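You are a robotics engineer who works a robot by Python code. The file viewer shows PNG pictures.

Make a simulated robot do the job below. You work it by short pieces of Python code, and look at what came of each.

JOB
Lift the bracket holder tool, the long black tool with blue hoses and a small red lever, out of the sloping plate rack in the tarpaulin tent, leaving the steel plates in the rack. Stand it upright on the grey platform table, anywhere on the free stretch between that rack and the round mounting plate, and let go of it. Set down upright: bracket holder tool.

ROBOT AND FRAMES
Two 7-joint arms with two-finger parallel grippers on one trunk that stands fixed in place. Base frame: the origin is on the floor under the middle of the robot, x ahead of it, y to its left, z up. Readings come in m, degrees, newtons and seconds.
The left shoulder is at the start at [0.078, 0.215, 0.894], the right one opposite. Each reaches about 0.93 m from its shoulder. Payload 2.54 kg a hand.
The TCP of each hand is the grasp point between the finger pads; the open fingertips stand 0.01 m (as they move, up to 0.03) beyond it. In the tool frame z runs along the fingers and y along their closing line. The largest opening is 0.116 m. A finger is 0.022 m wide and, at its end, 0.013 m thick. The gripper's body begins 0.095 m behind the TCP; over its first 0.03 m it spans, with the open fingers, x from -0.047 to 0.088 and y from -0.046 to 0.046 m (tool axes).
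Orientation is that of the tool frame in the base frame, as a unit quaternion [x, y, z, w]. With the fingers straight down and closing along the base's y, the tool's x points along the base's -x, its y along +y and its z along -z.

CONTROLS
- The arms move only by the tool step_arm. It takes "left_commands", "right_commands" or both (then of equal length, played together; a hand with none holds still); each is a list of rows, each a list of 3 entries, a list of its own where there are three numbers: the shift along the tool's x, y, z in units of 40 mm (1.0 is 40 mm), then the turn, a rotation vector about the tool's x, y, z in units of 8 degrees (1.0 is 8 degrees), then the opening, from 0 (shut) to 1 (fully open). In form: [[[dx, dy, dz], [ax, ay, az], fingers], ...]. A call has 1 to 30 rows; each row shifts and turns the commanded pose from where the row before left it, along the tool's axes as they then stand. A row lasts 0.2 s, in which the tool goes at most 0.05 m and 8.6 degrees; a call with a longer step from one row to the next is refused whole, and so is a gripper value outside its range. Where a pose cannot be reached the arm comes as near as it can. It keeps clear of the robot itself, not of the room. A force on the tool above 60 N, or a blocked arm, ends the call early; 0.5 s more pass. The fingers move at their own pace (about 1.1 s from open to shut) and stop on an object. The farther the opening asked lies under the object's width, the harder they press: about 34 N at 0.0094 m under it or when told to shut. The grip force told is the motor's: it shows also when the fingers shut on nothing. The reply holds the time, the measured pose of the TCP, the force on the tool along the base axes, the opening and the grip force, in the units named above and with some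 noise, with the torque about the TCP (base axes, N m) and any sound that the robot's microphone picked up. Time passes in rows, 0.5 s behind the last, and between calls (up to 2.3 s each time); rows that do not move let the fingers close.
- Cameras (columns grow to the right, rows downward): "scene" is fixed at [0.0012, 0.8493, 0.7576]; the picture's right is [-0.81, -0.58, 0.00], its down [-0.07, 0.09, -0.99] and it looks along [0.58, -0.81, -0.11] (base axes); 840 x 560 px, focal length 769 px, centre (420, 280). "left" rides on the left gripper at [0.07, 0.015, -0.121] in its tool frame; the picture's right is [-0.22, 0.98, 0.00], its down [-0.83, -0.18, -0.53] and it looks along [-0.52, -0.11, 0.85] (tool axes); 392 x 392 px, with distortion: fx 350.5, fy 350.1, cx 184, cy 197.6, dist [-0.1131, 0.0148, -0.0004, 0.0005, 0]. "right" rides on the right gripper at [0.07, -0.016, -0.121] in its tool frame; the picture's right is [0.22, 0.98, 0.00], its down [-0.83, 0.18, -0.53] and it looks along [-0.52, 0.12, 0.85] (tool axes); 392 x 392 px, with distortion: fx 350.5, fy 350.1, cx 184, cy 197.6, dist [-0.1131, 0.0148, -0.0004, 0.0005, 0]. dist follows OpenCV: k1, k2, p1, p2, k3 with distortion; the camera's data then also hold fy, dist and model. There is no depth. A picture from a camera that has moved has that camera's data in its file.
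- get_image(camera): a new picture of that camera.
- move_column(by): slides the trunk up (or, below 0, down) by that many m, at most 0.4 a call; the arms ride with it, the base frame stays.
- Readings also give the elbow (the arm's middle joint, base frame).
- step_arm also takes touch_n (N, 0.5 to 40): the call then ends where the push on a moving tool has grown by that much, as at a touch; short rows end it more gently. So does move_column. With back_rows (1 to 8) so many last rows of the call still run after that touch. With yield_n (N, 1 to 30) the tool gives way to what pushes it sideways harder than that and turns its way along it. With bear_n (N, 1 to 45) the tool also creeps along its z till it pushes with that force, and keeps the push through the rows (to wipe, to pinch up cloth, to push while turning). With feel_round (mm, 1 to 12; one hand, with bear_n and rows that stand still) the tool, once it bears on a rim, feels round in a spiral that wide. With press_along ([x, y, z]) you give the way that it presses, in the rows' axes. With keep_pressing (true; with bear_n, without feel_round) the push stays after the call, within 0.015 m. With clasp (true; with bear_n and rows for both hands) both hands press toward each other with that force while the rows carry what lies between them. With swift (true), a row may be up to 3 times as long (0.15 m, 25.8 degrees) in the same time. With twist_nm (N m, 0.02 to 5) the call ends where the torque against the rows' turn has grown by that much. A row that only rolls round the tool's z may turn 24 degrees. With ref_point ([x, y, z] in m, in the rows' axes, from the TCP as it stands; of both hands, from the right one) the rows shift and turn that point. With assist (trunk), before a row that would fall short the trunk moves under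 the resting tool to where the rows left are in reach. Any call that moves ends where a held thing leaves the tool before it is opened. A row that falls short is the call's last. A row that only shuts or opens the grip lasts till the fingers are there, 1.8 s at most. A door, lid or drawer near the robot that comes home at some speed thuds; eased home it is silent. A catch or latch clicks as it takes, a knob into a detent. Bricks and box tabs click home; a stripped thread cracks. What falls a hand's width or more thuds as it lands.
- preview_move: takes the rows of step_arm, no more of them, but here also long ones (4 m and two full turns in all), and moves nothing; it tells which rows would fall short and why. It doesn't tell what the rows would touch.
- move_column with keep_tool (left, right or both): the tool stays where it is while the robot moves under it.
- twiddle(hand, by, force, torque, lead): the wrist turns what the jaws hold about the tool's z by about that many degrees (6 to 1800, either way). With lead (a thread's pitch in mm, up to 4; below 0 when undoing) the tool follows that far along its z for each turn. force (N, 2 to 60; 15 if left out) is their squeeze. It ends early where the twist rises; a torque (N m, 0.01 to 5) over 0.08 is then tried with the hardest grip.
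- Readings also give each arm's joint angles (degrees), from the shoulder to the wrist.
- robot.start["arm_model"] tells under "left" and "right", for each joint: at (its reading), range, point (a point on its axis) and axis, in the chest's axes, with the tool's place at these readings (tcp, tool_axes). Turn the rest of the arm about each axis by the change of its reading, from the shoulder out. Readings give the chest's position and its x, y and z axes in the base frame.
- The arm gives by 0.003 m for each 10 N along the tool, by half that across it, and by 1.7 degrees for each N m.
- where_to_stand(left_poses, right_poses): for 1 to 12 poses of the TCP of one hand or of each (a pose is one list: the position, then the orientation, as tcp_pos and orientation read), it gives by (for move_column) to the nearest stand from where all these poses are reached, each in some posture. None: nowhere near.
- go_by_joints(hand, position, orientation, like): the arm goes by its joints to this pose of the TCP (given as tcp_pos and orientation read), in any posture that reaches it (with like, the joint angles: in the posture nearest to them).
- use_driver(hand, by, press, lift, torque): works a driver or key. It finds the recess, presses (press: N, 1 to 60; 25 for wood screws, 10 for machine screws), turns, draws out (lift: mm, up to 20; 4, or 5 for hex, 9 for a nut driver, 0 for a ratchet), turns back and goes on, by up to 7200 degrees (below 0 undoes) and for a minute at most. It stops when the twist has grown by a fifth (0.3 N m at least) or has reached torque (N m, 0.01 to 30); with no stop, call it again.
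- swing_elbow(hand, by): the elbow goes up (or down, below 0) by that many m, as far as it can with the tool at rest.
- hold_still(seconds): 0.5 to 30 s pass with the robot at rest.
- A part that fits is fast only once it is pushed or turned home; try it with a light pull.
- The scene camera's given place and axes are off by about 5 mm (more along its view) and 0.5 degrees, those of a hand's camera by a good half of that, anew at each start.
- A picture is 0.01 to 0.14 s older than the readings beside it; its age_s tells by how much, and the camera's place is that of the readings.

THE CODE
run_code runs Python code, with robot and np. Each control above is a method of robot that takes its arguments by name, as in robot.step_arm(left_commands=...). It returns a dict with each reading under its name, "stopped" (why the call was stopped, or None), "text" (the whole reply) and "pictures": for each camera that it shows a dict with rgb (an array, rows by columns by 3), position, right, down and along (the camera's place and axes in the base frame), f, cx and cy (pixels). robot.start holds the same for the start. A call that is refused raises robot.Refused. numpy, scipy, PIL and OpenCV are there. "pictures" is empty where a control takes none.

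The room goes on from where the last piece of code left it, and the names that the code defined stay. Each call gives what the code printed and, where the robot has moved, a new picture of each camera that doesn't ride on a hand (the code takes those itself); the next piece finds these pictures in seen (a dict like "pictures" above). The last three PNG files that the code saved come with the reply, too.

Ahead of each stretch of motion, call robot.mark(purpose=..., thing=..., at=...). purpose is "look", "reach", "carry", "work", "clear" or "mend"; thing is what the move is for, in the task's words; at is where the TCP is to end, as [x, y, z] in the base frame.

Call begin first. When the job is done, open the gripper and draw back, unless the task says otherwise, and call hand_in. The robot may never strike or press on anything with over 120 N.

Request:
begin()

```text
The code runs in /workdir/runs/start0.
time: 0.0
left_tcp_pos: [0.6178, 0.1177, 0.7593]
left_orientation: [-0.001, 1.0, -0.001, 0.0]
left_wrist_force: [0.3, 0.2, -0.7]
left_wrist_torque: [-0.03, 0.0, 0.01]
left_grip_width: 0.1161
left_grip_force: 0.0
left_joint angles: [111.2, 27.5, -106.9, 79.3, -70.3, 87.1, -131.4]
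left_elbow: [0.375, 0.3596, 1.0049]
right_tcp_pos: [0.4404, -0.3553, 0.7495]
right_orientation: [0.001, 1.0, 0.0, 0.0]
right_wrist_force: [0.4, -0.3, -0.1]
right_wrist_torque: [0.0, 0.04, 0.02]
right_grip_width: 0.116
right_grip_force: 0.0
right_joint angles: [78.8, 75.8, -61.5, 116.0, -84.6, 107.0, -139.6]
right_elbow: [0.1796, -0.5508, 0.8857]
trunk travel left (down, up): [-0.131, 0.158]
chest position: [0.0475, 0.0001, 0.8943]
chest axes: [[1.0, -0.0002, 0.0], [0.0002, 1.0, 0.0], [0.0, 0.0, 1.0]]
at 0 s; pictures: scene
```

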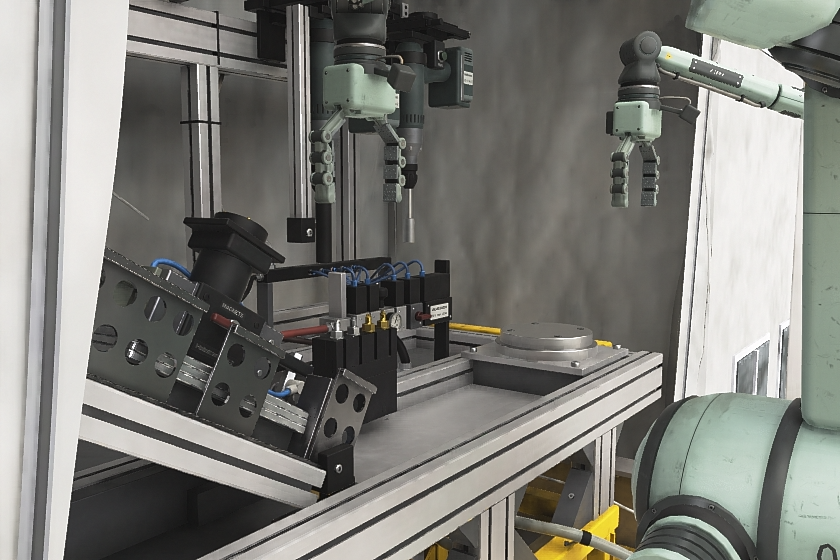

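```python
import json
from PIL import Image
print({k:v for k,v in robot.start.items() if k not in('pictures','text')})
def save(rgb,name,scale=1,crop=None):
    im=Image.fromarray(rgb)
    if crop: im=im.crop(crop)
    if scale!=1: im=im.resize((int(im.width*scale),int(im.height*scale)),Image.LANCZOS)
    im.save(name)
P0={}
for c in ['scene','left','right']:
    r=robot.get_image(camera=c)
    P0[c]=r['pictures'][c]
    print(c,{k:v for k,v in P0[c].items() if k!='rgb'})
save(P0['scene']['rgb'],'s.png',3,(60,170,480,520))
save(P0['left']['rgb'],'l.png',2.5)
save(P0['right']['rgb'],'r.png',2.5)
```

```text
{'stopped': None, 'time': 0.0, 'left_tcp_pos': [0.6178, 0.1177, 0.7593], 'left_orientation': [-0.001, 1.0, -0.001, 0.0], 'left_wrist_force': [0.3, 0.2, -0.7], 'left_wrist_torque': [-0.03, 0.0, 0.01], 'left_grip_width': 0.1161, 'left_grip_force': 0.0, 'left_joint angles': [111.2, 27.5, -106.9, 79.3, -70.3, 87.1, -131.4], 'left_elbow': [0.375, 0.3596, 1.0049], 'right_tcp_pos': [0.4404, -0.3553, 0.7495], 'right_orientation': [0.001, 1.0, 0.0, 0.0], 'right_wrist_force': [0.4, -0.3, -0.1], 'right_wrist_torque': [0.0, 0.04, 0.02], 'right_grip_width': 0.116, 'right_grip_force': 0.0, 'right_joint angles': [78.8, 75.8, -61.5, 116.0, -84.6, 107.0, -139.6], 'right_elbow': [0.1796, -0.5508, 0.8857], 'trunk travel left (down, up)': [-0.131, 0.158], 'chest position': [0.0475, 0.0001, 0.8943], 'chest axes': [[1.0, -0.0002, 0.0], [0.0002, 1.0, 0.0], [0.0, 0.0, 1.0]], 'arm_model': {'left': {'at': [111.23, 27.46, -106.94, 79.29, -70.34, 87.1, -131.4], 'range': [[-66.0, 170.0], [-23.0, 147.0], [-147.0, 147.0], [2.0, 144.0], [-164.0, 164.0], [-115.0, 115.0], [-172.0, 172.0]], 'point': [[0.03, 0.1506, 0.0], [0.03, 0.215, 0.0], [0.1168, 0.2634, 0.0337], [0.3298, 0.3594, 0.1102], [0.4161, 0.2902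, 0.1115], [0.569, 0.1172, 0.0999], [0.5691, 0.1172, 0.0449]], 'axis': [[0.0, -1.0, 0.0], [-0.3621, 0.0, 0.9321], [-0.8271, -0.4611, -0.3213], [0.2212, 0.2586, -0.9403], [-0.6613, 0.7484, 0.0503], [0.7494, 0.6622, 0.0005], [-0.0006, -0.0001, 1.0]], 'slides': [False, False, False, False, False, False, False], 'tcp': [0.5692, 0.1172, -0.1351], 'tool_axes': [[-1.0, -0.0011, -0.0006], [-0.0011, 1.0, 0.0001], [0.0006, 0.0001, -1.0]]}, 'right': {'at': [78.76, 75.76, -61.47, 115.98, -84.62, 107.03, -139.61], 'range': [[-66.0, 170.0], [-23.0, 147.0], [-147.0, 147.0], [2.0, 144.0], [-164.0, 164.0], [-115.0, 115.0], [-172.0, 172.0]], 'point': [[0.03, -0.1506, 0.0], [0.03, -0.215, 0.0], [0.0553, -0.3168, -0.005], [0.133, -0.5499, -0.0107], [0.2248, -0.4981, 0.0229], [0.3933, -0.355, 0.0907], [0.3933, -0.355, 0.0357]], 'axis': [[0.0, -1.0, 0.0], [-0.1949, 0.0, -0.9808], [0.2412, -0.9693, -0.0479], [-0.2829, -0.1175, 0.9519], [0.7288, 0.6189, 0.293], [-0.6473, 0.7622, 0.0001], [0.0, 0.0001, -1.0]], 'slides': [False, False, False, False, False, False, False], 'tcp': [0.3933, -0.355, -0.1443], 'tool_axes': [[-1.0, 0.0008, 0.0], [0.0008, 1.0, 0.0001], [0.0, 0.0001, -1.0]]}}}
scene {'position': array([0.0012, 0.8493, 0.7576]), 'right': array([-0.8139, -0.581 ,  0.    ]), 'down': array([-0.0661,  0.0926, -0.9935]), 'along': array([ 0.5772, -0.8086, -0.1137]), 'f': 769.3, 'cx': 420.0, 'cy': 280.0, 'age_s': 0.019}
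left {'position': array([0.5467, 0.1329, 0.8814]), 'right': array([2.153e-01, 9.765e-01, 2.000e-04]), 'down': array([ 0.8254, -0.1822,  0.5344]), 'along': array([ 0.5219, -0.1149, -0.8453]), 'f': 350.5, 'cx': 184.0, 'cy': 197.6, 'fy': 350.1, 'dist': array([-0.1131,  0.0148, -0.0004,  0.0005,  0.    ]), 'model': 'radial', 'age_s': 0.03}
right {'position': array([ 0.3721, -0.3705,  0.8718]), 'right': array([-2.136e-01,  9.769e-01,  7.000e-04]), 'down': array([0.8263, 0.1802, 0.5337]), 'along': array([ 0.5213,  0.1146, -0.8456]), 'f': 350.5, 'cx': 184.0, 'cy': 197.6, 'fy': 350.1, 'dist': array([-0.1131,  0.0148, -0.0004,  0.0005,  0.    ]), 'model': 'radial', 'age_s': 0.025}
at 0 s; pictures: s.png, l.png, r.png
```

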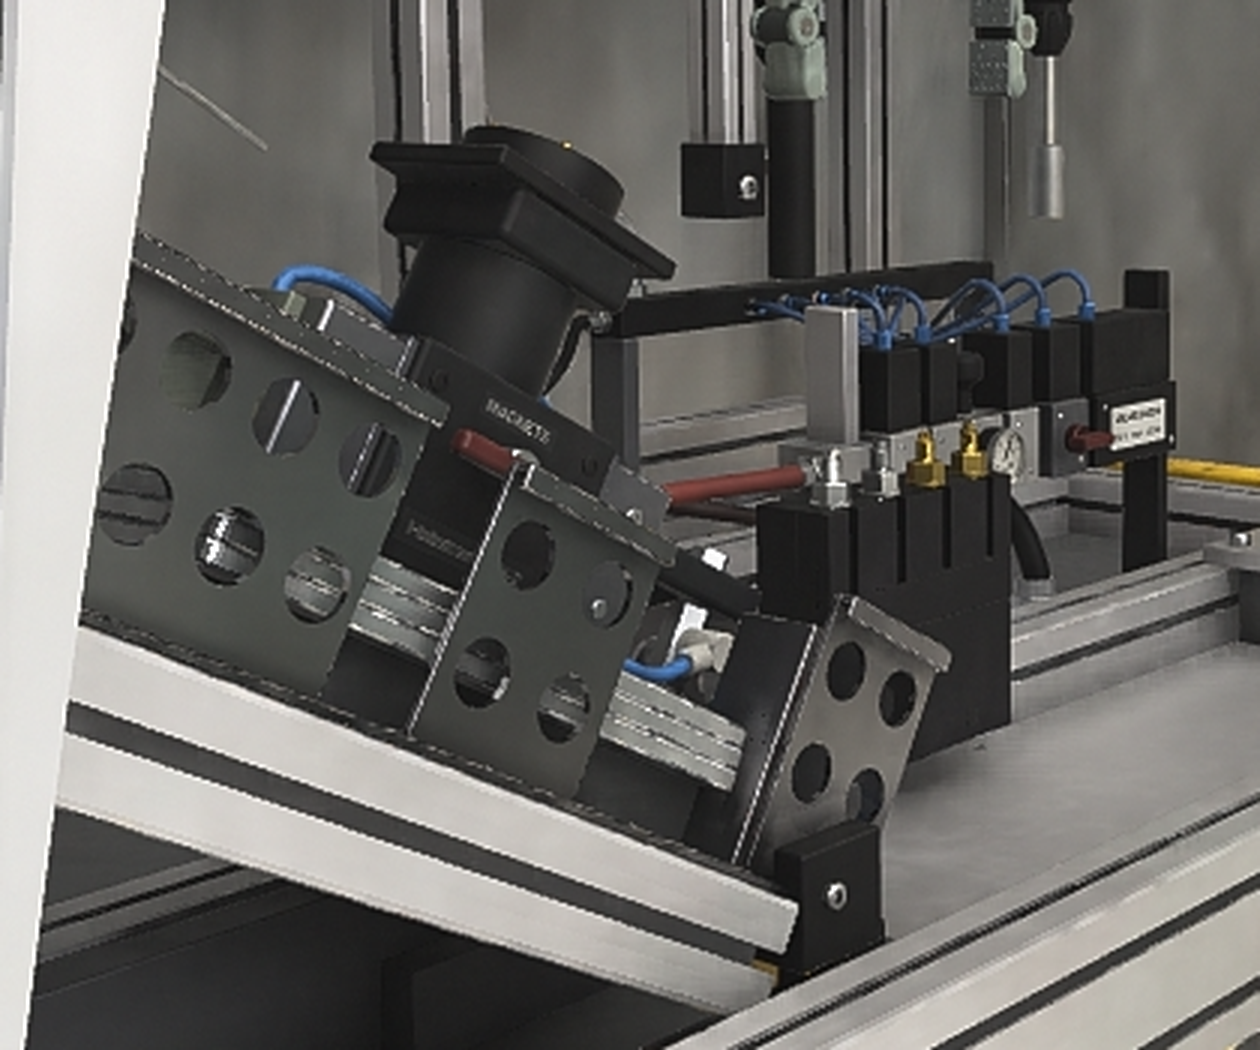

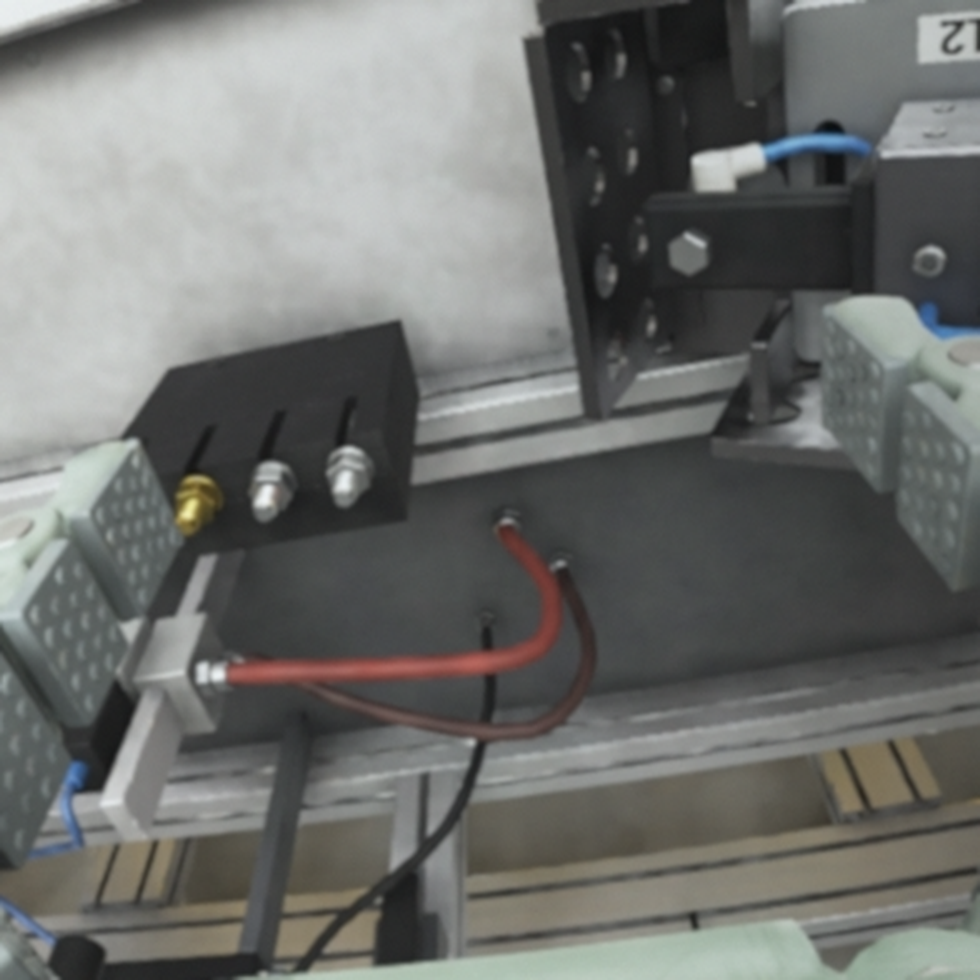

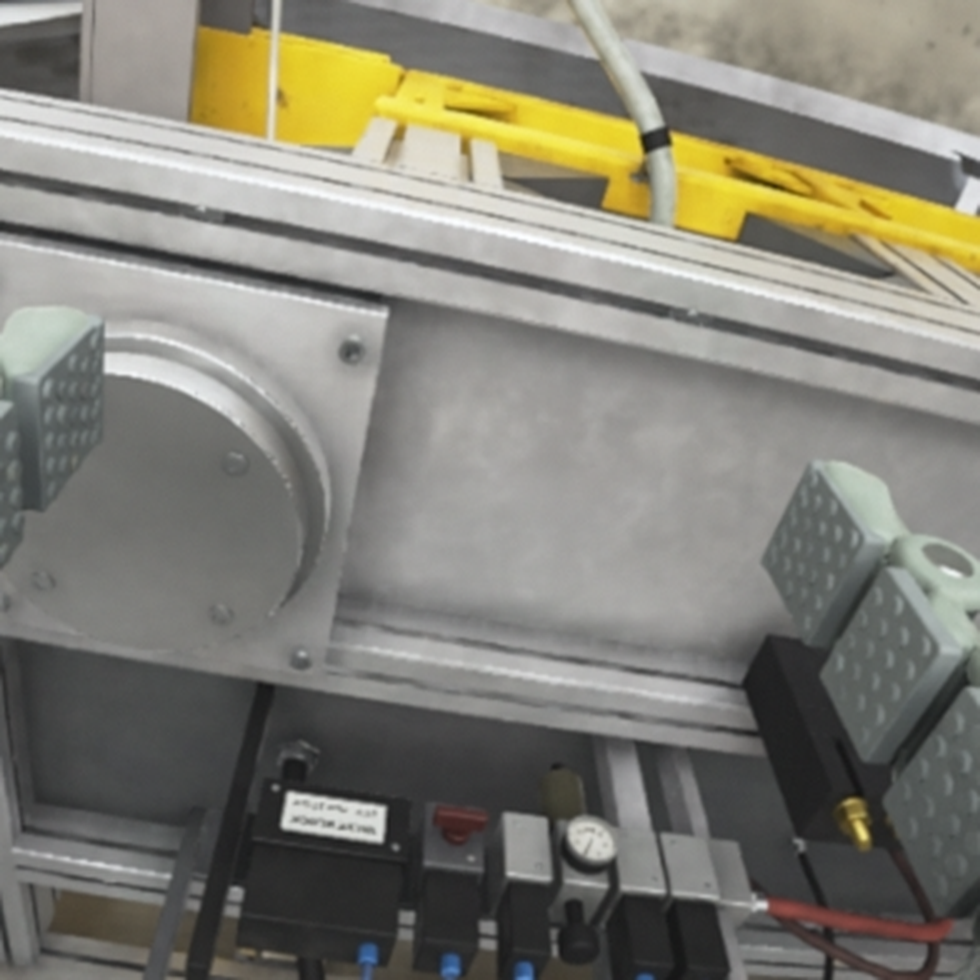

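```python
import cv2
from scipy.spatial.transform import Rotation as Rot
def ray(P,u,v):
    if 'dist' in P:
        K=np.array([[P['f'],0,P['cx']],[0,P['fy'],P['cy']],[0,0,1]])
        x,y=cv2.undistortPoints(np.array([[[u,v]]],float),K,np.array(P['dist']))[0,0]
    else: x,y=(u-P['cx'])/P['f'],(v-P['cy'])/P['f']
    d=x*np.array(P['right'])+y*np.array(P['down'])+np.array(P['along'])
    return np.array(P['position']),d/np.linalg.norm(d)
def proj(P,X):
    X=np.atleast_2d(X)-np.array(P['position'])
    c=np.stack([X@P['right'],X@P['down'],X@P['along']],1)
    x,y=c[:,0]/c[:,2],c[:,1]/c[:,2]
    if 'dist' in P:
        k1,k2,p1,p2,k3=P['dist']; r2=x*x+y*y; f=1+k1*r2+k2*r2*r2
        x,y=x*f+2*p1*x*y+p2*(r2+2*x*x),y*f+p1*(r2+2*y*y)+2*p2*x*y
        return np.stack([P['f']*x+P['cx'],P['fy']*y+P['cy']],1)
    return np.stack([P['f']*x+P['cx'],P['f']*y+P['cy']],1)
def tri(*obs):
    A=np.zeros((3,3));b=np.zeros(3);rs=[]
    for P,u,v in obs:
        o,d=ray(P,u,v);M=np.eye(3)-np.outer(d,d);A+=M;b+=M@o;rs.append((o,M))
    X=np.linalg.solve(A,b)
    return X.round(4),[round(float(np.linalg.norm(M@(X-o))),4) for o,M in rs]
def onz(P,u,v,z):
    o,d=ray(P,u,v);return (o+d*(z-o[2])/d[2]).round(4)
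def onplane(P,u,v,p,n):
    o,d=ray(P,u,v);return (o+d*((np.array(p)-o)@n)/(d@n)).round(4)
S,L,R=P0['scene'],P0['left'],P0['right']
sc=lambda u,v:(S,60+u/3,170+v/3)
lc=lambda u,v:(L,u/2.5,v/2.5)
rc=lambda u,v:(R,u/2.5,v/2.5)
print('silver1 tip',tri(sc(835,452),lc(344,497)))
print('gold tip',tri(sc(925,437),lc(187,522)))
print('gold2 tip',tri(sc(970,425),rc(864,842)))
print('hex',tri(sc(712,555),lc(688,254)))
print('elbow',tri(sc(720,640),lc(712,170)))
print('gauge',tri(sc(1008,452),rc(590,842)))
print('block bottom far',tri(sc(1010,722),lc(168,368),rc(768,636)))
print('plate corner',tri((S,582,370),rc(388,308)))
print('plate bolt',tri((S,574,363),rc(351,349)))
print('plate bolt2',tri((S,474,350),rc(301,659)))
save(S['rgb'],'s.png',3,(330,280,720,560))
save(S['rgb'],'s2.png',6,(140,190,330,370))
```

```text
silver1 tip (array([0.7227, 0.0429, 0.5774]), [0.0032, 0.0032])
gold tip (array([ 0.7233, -0.0268,  0.5747]), [0.0017, 0.0017])
gold2 tip (array([ 0.7247, -0.0643,  0.5788]), [0.0037, 0.0037])
hex (array([0.6558, 0.1929, 0.5627]), [0.0032, 0.0032])
elbow (array([0.6343, 0.211 , 0.5344]), [0.0031, 0.0031])
gauge (array([ 0.8012, -0.1959,  0.5396]), [0.0041, 0.0041])
block bottom far (array([ 0.712 , -0.0783,  0.4208]), [0.0037, 0.0024, 0.005])
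plate corner (array([ 0.5302, -0.3726,  0.4523]), [0.0003, 0.0003])
plate bolt (array([ 0.5524, -0.3873,  0.4593]), [0.0009, 0.0009])
plate bolt2 (array([ 0.762 , -0.3882,  0.4603]), [0.0051, 0.0051])
at 0 s; pictures: s.png, s2.png
```

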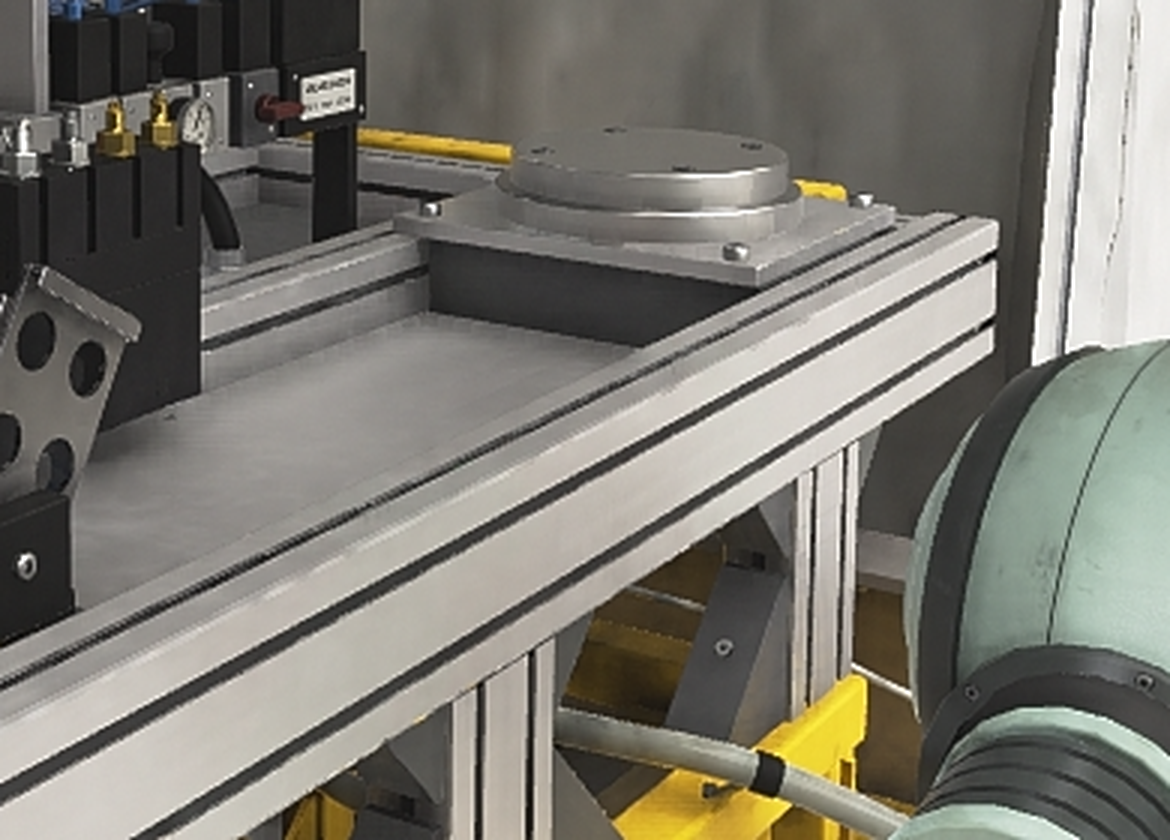

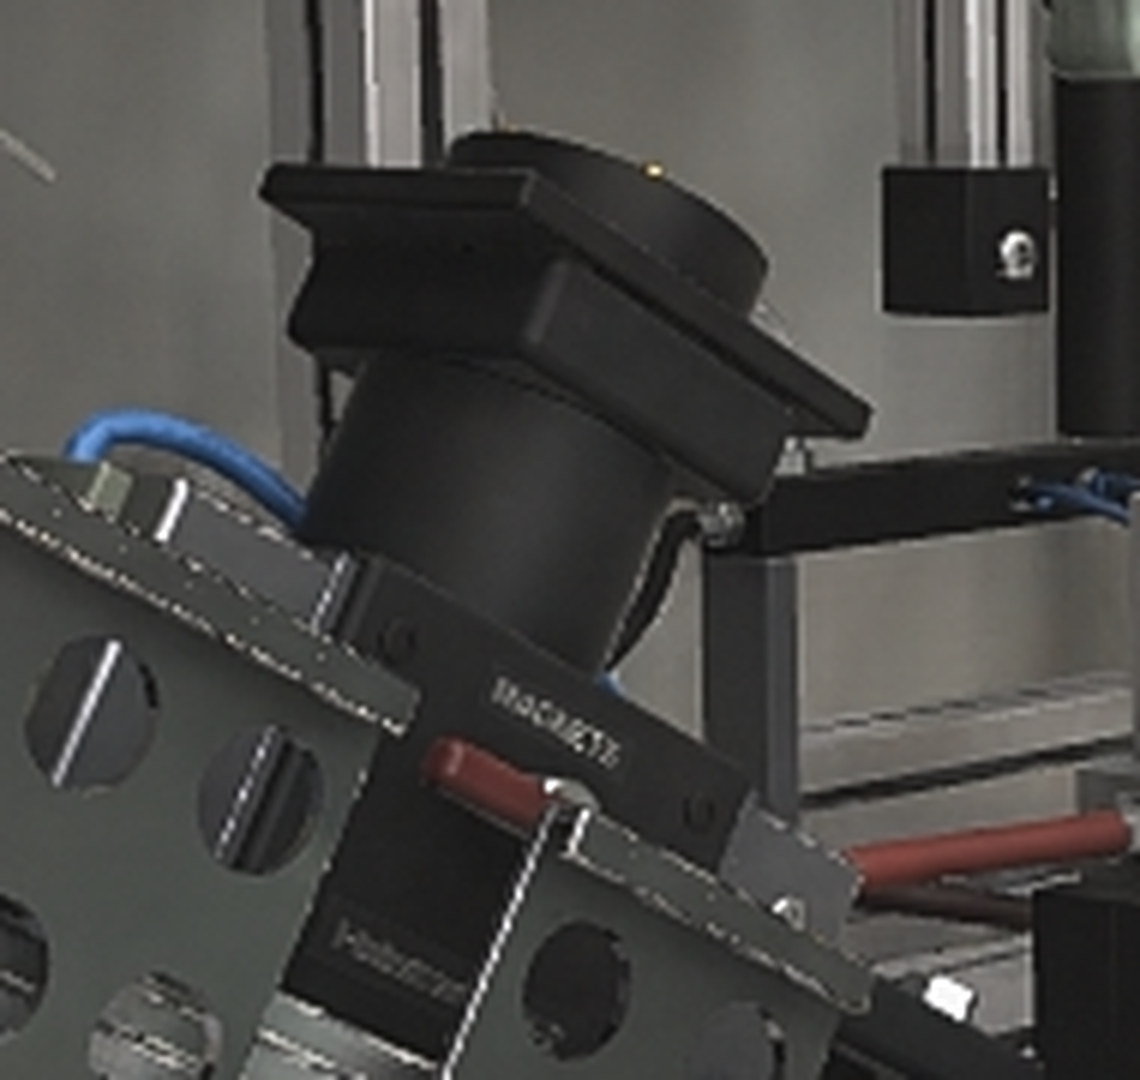

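```python
s6=lambda u,v:(S,140+u/6,190+v/6)
ex=np.array([1.,0,0])
def onx(o,x): return onplane(*o,[x,0,0],ex)
print('top centre',onx(s6(610,195),0.655))
for nm,a,b,x in [('flange',s6(530,175),s6(872,408),0.615),('block',s6(525,355),s6(760,500),0.62),('magnet',s6(380,555),s6(752,785),0.62),('rack rail',sc(80,632),sc(795,905),0.54),('rack rail2',sc(60,805),sc(715,1012),0.54),('guide',sc(135,235),sc(445,402),0.58)]:
    A,B=onx(a,x),onx(b,x);d=A-B
    print(nm,A,B,np.linalg.norm(d).round(4),np.degrees(np.arctan2(d[2],d[1])).round(1))
s3=lambda u,v:(S,330+u/3,280+v/3)
print('platform corner',tri(s3(430,312),rc(338,598)))
for z in (0.39,0.40,0.41,0.42):
    print(z,onz(*s3(430,312),z),onz(*s3(200,395),z),onz(*lc(168,368),z),onz(*rc(768,636),z),onz(*lc(400,321),z))
print('post',[onx((S,301,230),x) for x in (0.7,0.8,0.9,1.0)])
print('drill',[onx((S,410,242),x) for x in (0.7,0.8,0.9,1.0)])
print(proj(S,[[0.6178,0.1177+.058,0.7493],[0.6178,0.1177-.058,0.7493],[0.4404,-0.3553+.058,0.7395],[0.4404,-0.3553-.058,0.7395]]))
save(S['rgb'],'s.png',3,(120,0,520,300))
g=(255*(S['rgb']/255.)**0.55).astype(np.uint8)
save(g,'s2.png',4,(80,190,400,520))
g=(255*(L['rgb']/255.)**0.6).astype(np.uint8)
save(g,'l.png',5,(192,0,392,200))
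```

```text
top centre [0.655  0.2718 0.7241]
flange [0.615  0.3246 0.7301] [0.615  0.2457 0.685 ] 0.0909 29.8
block [0.62   0.3226 0.6993] [0.62   0.2693 0.6697] 0.061 29.0
magnet [0.62   0.3545 0.6679] [0.62   0.2728 0.6179] 0.0958 31.5
rack rail [0.54   0.5307 0.6151] [0.54   0.2677 0.4633] 0.3037 30.0
rack rail2 [0.54   0.5384 0.5719] [0.54   0.3082 0.4379] 0.2664 30.2
guide [0.58   0.4852 0.7115] [0.58   0.3815 0.6528] 0.1192 29.5
platform corner (array([ 0.7557, -0.3728,  0.3991]), [0.0073, 0.0073])
0.39 [ 0.7598 -0.3904  0.39  ] [ 0.7663 -0.1549  0.39  ] [ 0.7214 -0.09    0.39  ] [ 0.742  -0.0565  0.39  ] [0.7239 0.0575 0.39  ]
0.4 [ 0.7392 -0.3566  0.4   ] [ 0.7455 -0.1276  0.4   ] [ 0.7179 -0.0854  0.4   ] [ 0.7343 -0.063   0.4   ] [0.7203 0.0591 0.4   ]
0.41 [ 0.7186 -0.3229  0.41  ] [ 0.7247 -0.1003  0.41  ] [ 0.7143 -0.0809  0.41  ] [ 0.7266 -0.0695  0.41  ] [0.7167 0.0606 0.41  ]
0.42 [ 0.6979 -0.2892  0.42  ] [ 0.7039 -0.073   0.42  ] [ 0.7108 -0.0764  0.42  ] [ 0.719 -0.076  0.42 ] [0.7131 0.0621 0.42  ]
post [array([0.7   , 0.1334, 0.7091]), array([0.8   , 0.0309, 0.7021]), array([ 0.9   , -0.0715,  0.6952]), array([ 1.    , -0.174 ,  0.6882])]
drill [array([ 0.7   , -0.1032,  0.6812]), array([ 0.8   , -0.2395,  0.6703]), array([ 0.9   , -0.3758,  0.6593]), array([ 1.    , -0.5121,  0.6484])]
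[[325.71538506 199.02965563]
 [386.69242773 198.3578197 ]
 [620.80273071 203.75074796]
 [646.66474569 202.87999684]]
at 0 s; pictures: s.png, s2.png, l.png
```

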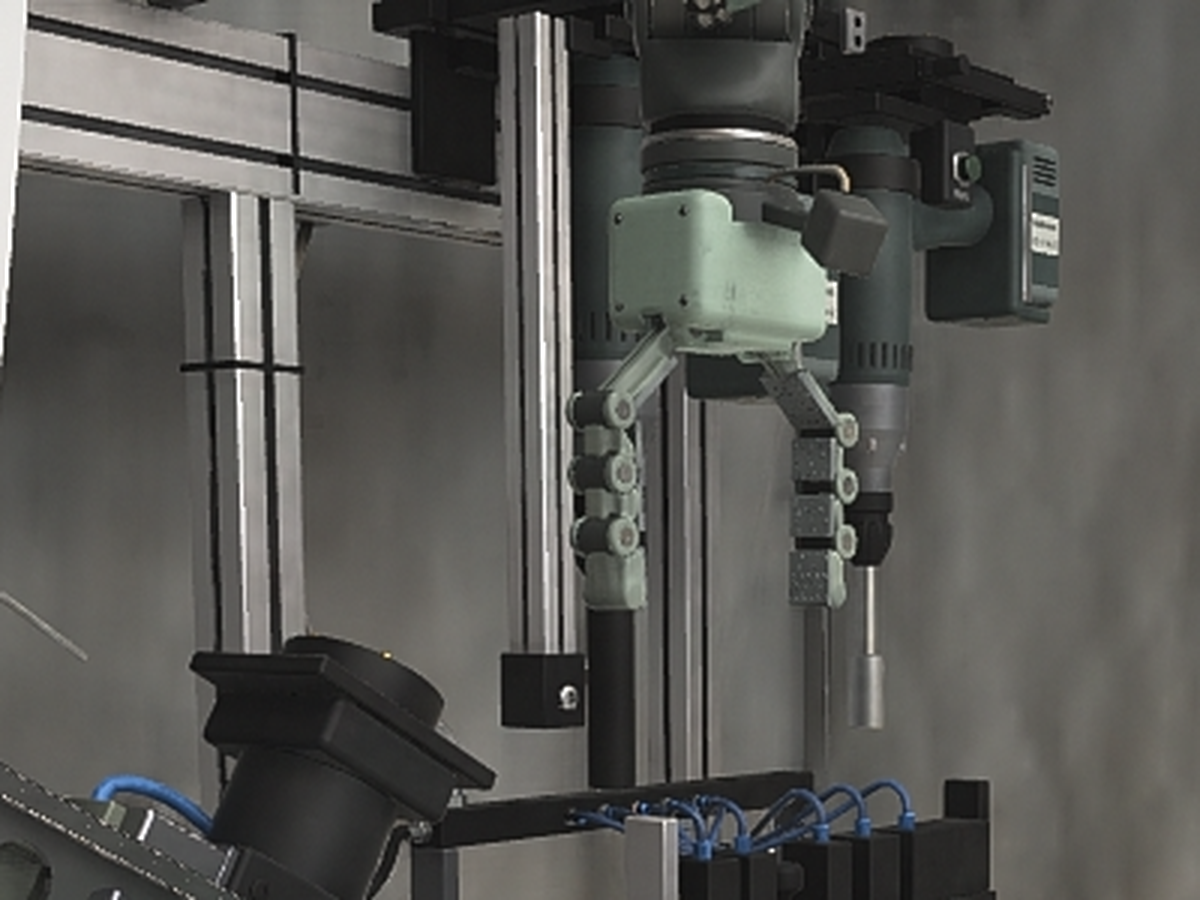

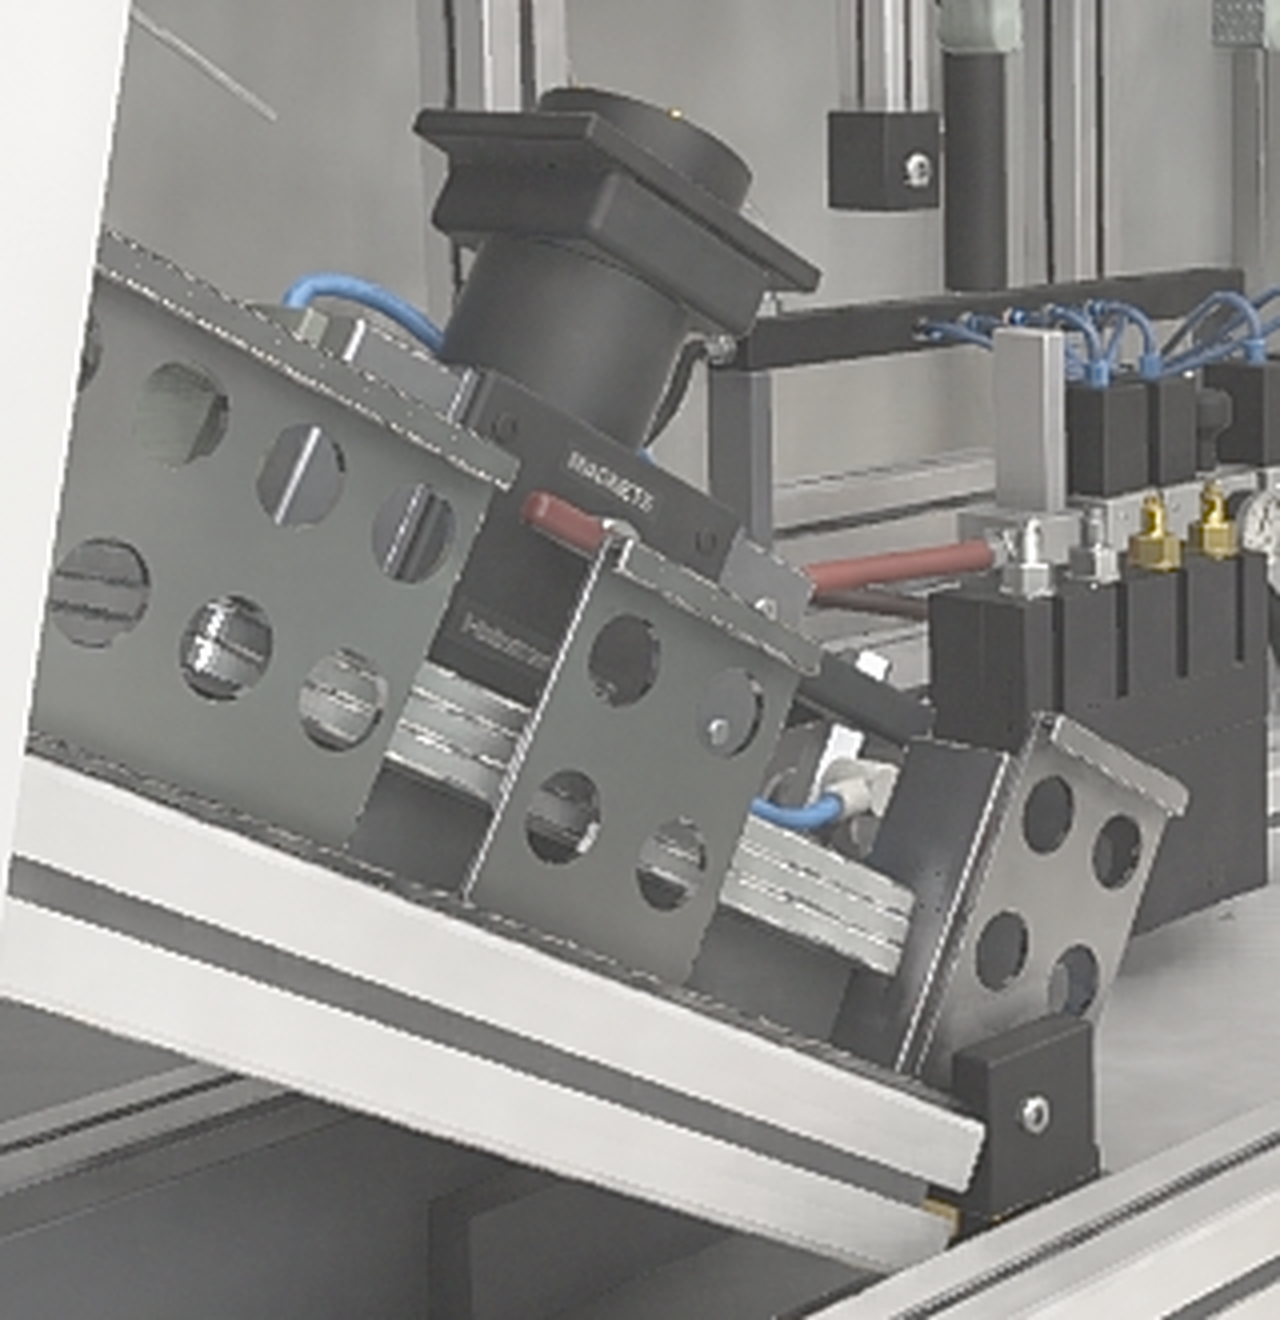

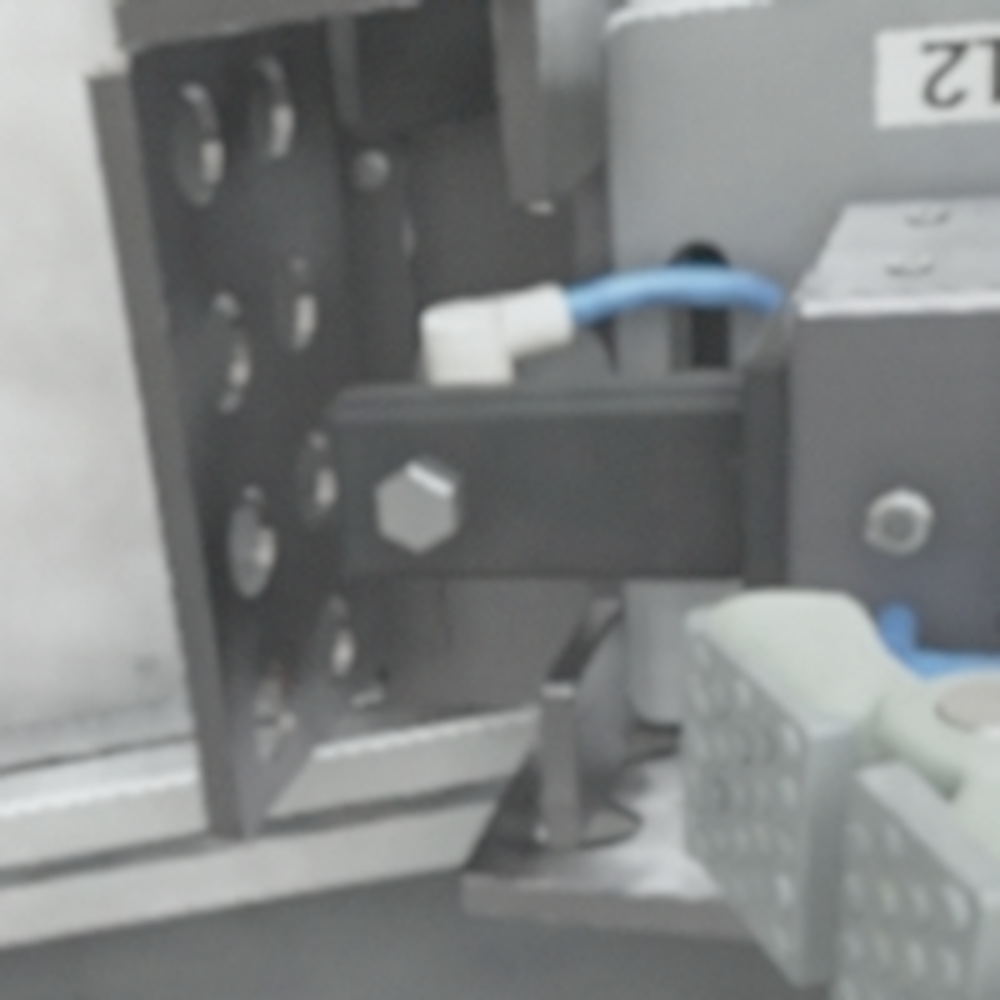

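```python
from scipy.spatial.transform import Slerp
Rdown=Rot.from_quat([0,1,0,0])
def Rt(tilt,yaw=0): return Rot.from_euler('z',yaw,degrees=True)*Rot.from_euler('x',tilt,degrees=True)*Rdown
last=robot.start
def pose(r=None):
    r=r or last
    return np.array(r['left_tcp_pos']),Rot.from_quat(r['left_orientation'])
def torows(p0,R0,poses,g):
    rows=[]
    for i,(p,Rr) in enumerate(poses):
        gi=g[i] if hasattr(g,'__len__') else g
        rows.append([(R0.inv().apply(p-p0)/0.04).tolist(),(np.degrees((R0.inv()*Rr).as_rotvec())/8).tolist(),float(gi)])
        p0,R0=p,Rr
    return rows
def ease(n): 
    t=np.arange(1,n+1)/n; return 0.5-0.5*np.cos(np.pi*t)
def line(p0,R0,p1,R1,n):
    sl=Slerp([0,1],Rot.concatenate([R0,R1]))
    return [(p0+(np.array(p1)-p0)*s,sl(min(s,1))) for s in ease(n)]
def show(r):
    print({k:v for k,v in r.items() if k.startswith('left') or k in('stopped','time','chest position') or 'sound' in k})
n_=np.array([0,-0.5,0.866]);s_=np.array([0,0.866,0.5])
print(Rt(30).apply([0,0,1]))
top=np.array([0.655,0.272,0.727])
pre=top+0.07*n_
p0,R0=pose()
rows=torows(p0,R0,line(p0,R0,pre,Rt(30),9),1)
print(robot.preview_move(left_commands=rows)['text'])
plan=[(pre,Rt(30)),(top-0.02*n_,Rt(30)),(top+0.09*n_,Rt(30)),(np.array([0.63,0.0,0.8]),Rt(0)),(np.array([0.63,-0.12,0.75]),Rt(0)),(np.array([0.63,-0.12,0.55]),Rt(0))]
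print(robot.preview_move(left_commands=torows(p0,R0,plan,1))['text'])
```

```text
[ 0.         0.5       -0.8660254]
every row is in reach
every row is in reach
at 0 s; pictures: scene
```

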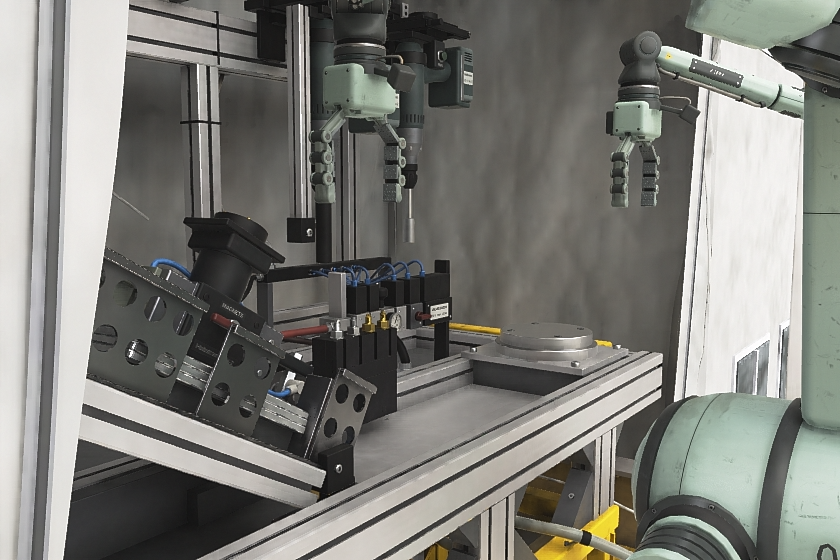

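```python
robot.mark(purpose="reach",thing="bracket holder tool",at=pre.round(3).tolist())
last=robot.step_arm(left_commands=rows);show(last)
L1=robot.get_image(camera='left')['pictures']['left']
gam=lambda a,g=0.6:(255*(a/255.)**g).astype(np.uint8)
save(gam(L1['rgb']),'l.png',3)
print({k:v for k,v in L1.items() if k!='rgb'})
```

```text
{'stopped': None, 'time': 2.2, 'left_tcp_pos': [0.655, 0.2366, 0.7877], 'left_orientation': [-0.002, 0.966, 0.259, 0.003], 'left_wrist_force': [0.6, -0.3, -0.1], 'left_wrist_torque': [0.02, 0.0, 0.01], 'left_grip_width': 0.1161, 'left_grip_force': 0.2, 'left_joint angles': [115.0, 20.9, -118.0, 68.8, -84.6, 101.8, -140.5], 'left_elbow': [0.3819, 0.322, 1.0288], "left joints allow a turn about the tool's z of": [30.0, -310.0], 'chest position': [0.0475, 0.0001, 0.8943]}
{'position': array([0.5837, 0.187 , 0.9003]), 'right': array([0.212 , 0.8458, 0.4896]), 'down': array([ 0.8246, -0.4237,  0.3749]), 'along': array([ 0.5245,  0.3242, -0.7873]), 'f': 350.5, 'cx': 184.0, 'cy': 197.6, 'fy': 350.1, 'dist': array([-0.1131,  0.0148, -0.0004,  0.0005,  0.    ]), 'model': 'radial', 'age_s': 0.023}
at 2 s; pictures: scene, l.png
```

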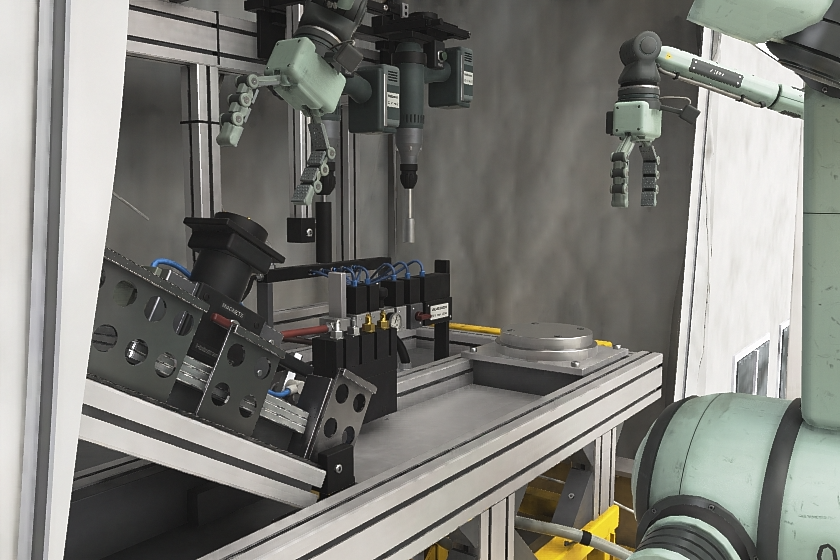

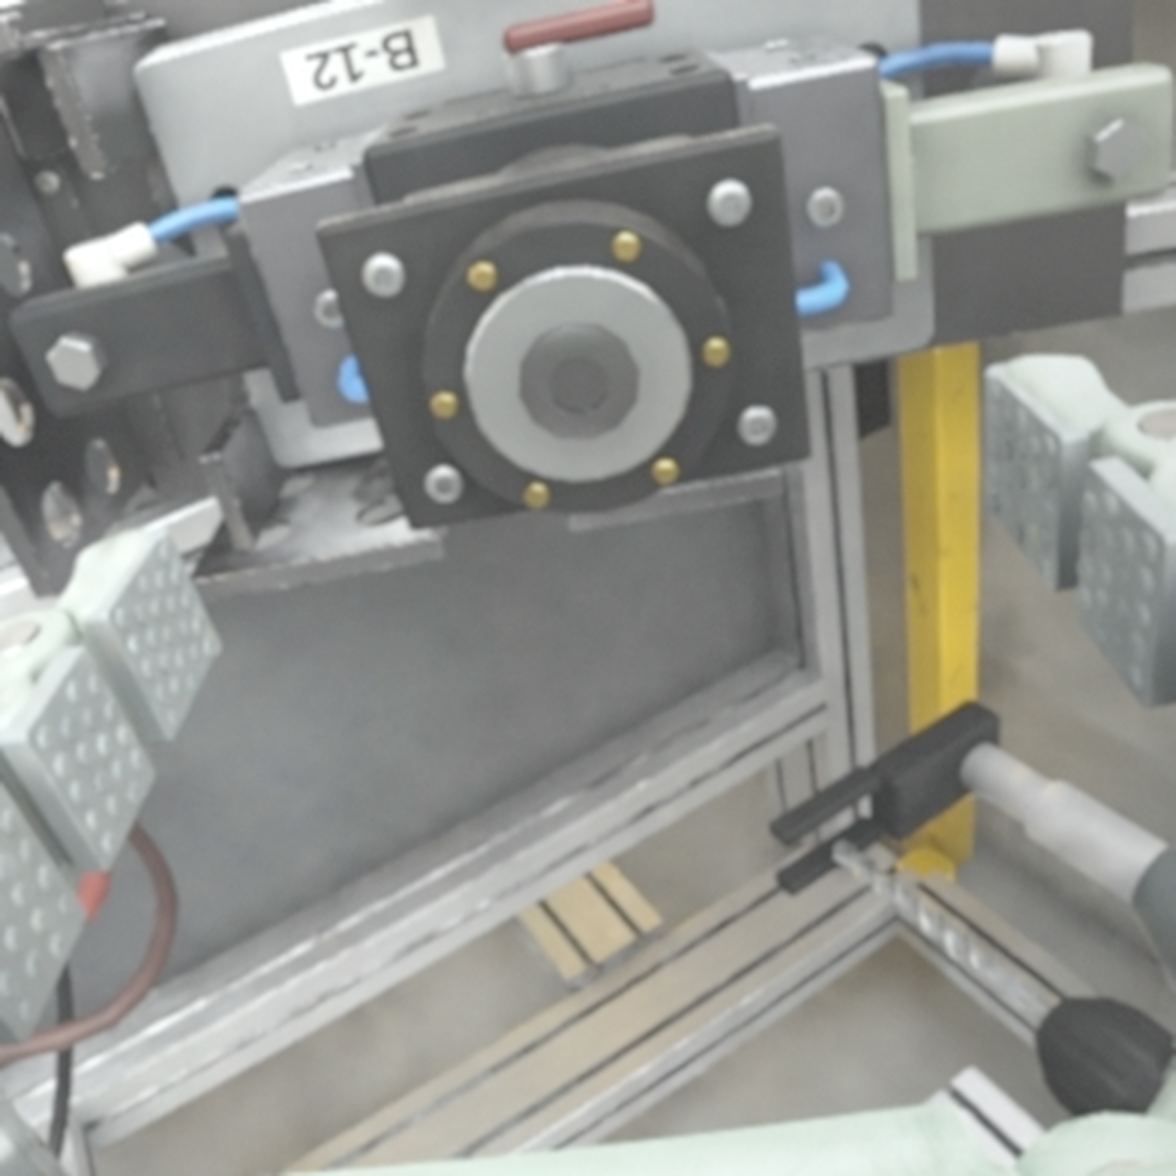

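```python
S1=seen['scene']
Sc=dict(S);Sc['cy']=283.5;Sc['cx']=420.5
s6=lambda u,v:(Sc,140+u/6-0.42,190+v/6-0.42)
s4=lambda u,v:(Sc,80+u/4-0.38,190+v/4-0.38)
l1=lambda u,v:(L1,u/3-0.33,v/3-0.33)
l5=lambda u,v:(L,192+u/5-0.4,v/5-0.4)
def loc(X): X=np.array(X);return np.array([X[0],X@s_,X@n_]).round(4)
def T(nm,*o):
    X,e=tri(*o);print(nm,X,'xsn',loc(X),e);return X
T('hex LL',l5(418,510),l1(72,362))
T('hex SL',s6(948,990),l1(72,362))
T('screw LL',l5(898,521),l1(332,310))
T('label LL',l5(878,128),l1(294,105))
T('label2 LL',l5(877,32),l1(280,53))
A=T('fl near up',s6(530,172),l1(778,135))
B=T('fl near low',s6(872,408),l1(319,233))
C=T('fl far up',s6(272,165),l1(809,457))
T('mag near up',s6(380,555),l1(728,70))
T('mag near low',s6(752,785),l1(367,152))
T('lever',s6(445,757),l1(650,8))
T('gold',s6(654,170),l1(626,246))
for h in (0.470,0.475,0.48):
    print(h,[loc(onplane(*l1(*p),h*n_,n_)).tolist() for p in [(778,135),(319,233),(809,457),(413,528),(730,202),(383,274),(758,426),(443,484)]])
save(gam(L1['rgb'],0.7),'l.png',6,(90,0,290,200))
save(S1['rgb'],'s.png',4,(160,30,400,300))
p,Rr=pose()
print(proj(Sc,[p+Rr.apply([sx*0.011,sy*0.058,0.01]) for sy in(1,-1) for sx in (1,-1)]))
```

```text
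hex LL [0.654  0.1931 0.5744] xsn [0.654  0.4544 0.4009] [0.0005, 0.0005]
hex SL [0.6542 0.1926 0.5667] xsn [0.6542 0.4501 0.3945] [0.0014, 0.0014]
screw LL [0.6566 0.2614 0.6152] xsn [0.6566 0.534  0.4021] [0.0002, 0.0002]
label LL [0.6077 0.2865 0.5515] xsn [0.6077 0.5239 0.3343] [0.0004, 0.0004]
label2 LL [0.5921 0.2885 0.5467] xsn [0.5921 0.5232 0.3292] [0.0004, 0.0004]
fl near up [0.6218 0.3215 0.7354] xsn [0.6218 0.6461 0.4761] [0.0015, 0.0015]
fl near low [0.621  0.2433 0.6894] xsn [0.621  0.5554 0.4754] [0.0016, 0.0016]
fl far up [0.6906 0.3211 0.7353] xsn [0.6906 0.6457 0.4762] [0.0011, 0.0011]
mag near up [0.6172 0.3594 0.6733] xsn [0.6172 0.6479 0.4034] [0.0016, 0.0016]
mag near low [0.617  0.2795 0.624 ] xsn [0.617  0.554  0.4006] [0.0021, 0.0021]
lever [0.6008 0.3611 0.6413] xsn [0.6008 0.6334 0.3748] [0.0019, 0.0019]
gold [0.6321 0.2846 0.7346] xsn [0.6321 0.6138 0.4939] [0.0016, 0.0016]
0.47 [[0.6238, 0.6485, 0.47], [0.623, 0.5552, 0.47], [0.6944, 0.6477, 0.47], [0.6932, 0.5549, 0.47], [0.6348, 0.6375, 0.47], [0.6341, 0.5655, 0.47], [0.6845, 0.6371, 0.47], [0.6836, 0.5649, 0.47]]
0.475 [[0.6229, 0.6477, 0.475], [0.6221, 0.5565, 0.475], [0.6919, 0.6469, 0.475], [0.6906, 0.5562, 0.475], [0.6336, 0.6368, 0.475], [0.6329, 0.5666, 0.4749], [0.6821, 0.6366, 0.4749], [0.6813, 0.566, 0.475]]
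0.48 [[0.6219, 0.6468, 0.48], [0.6212, 0.5578, 0.48], [0.6893, 0.646, 0.48], [0.6881, 0.5576, 0.48], [0.6324, 0.6362, 0.48], [0.6317, 0.5676, 0.48], [0.6798, 0.636, 0.48], [0.6789, 0.5671, 0.48]]
[[232.82837869 147.58990821]
 [219.0395461  148.17883728]
 [300.35061062 201.95097984]
 [286.95705988 201.73375218]]
at 2 s; pictures: l.png, s.png
```

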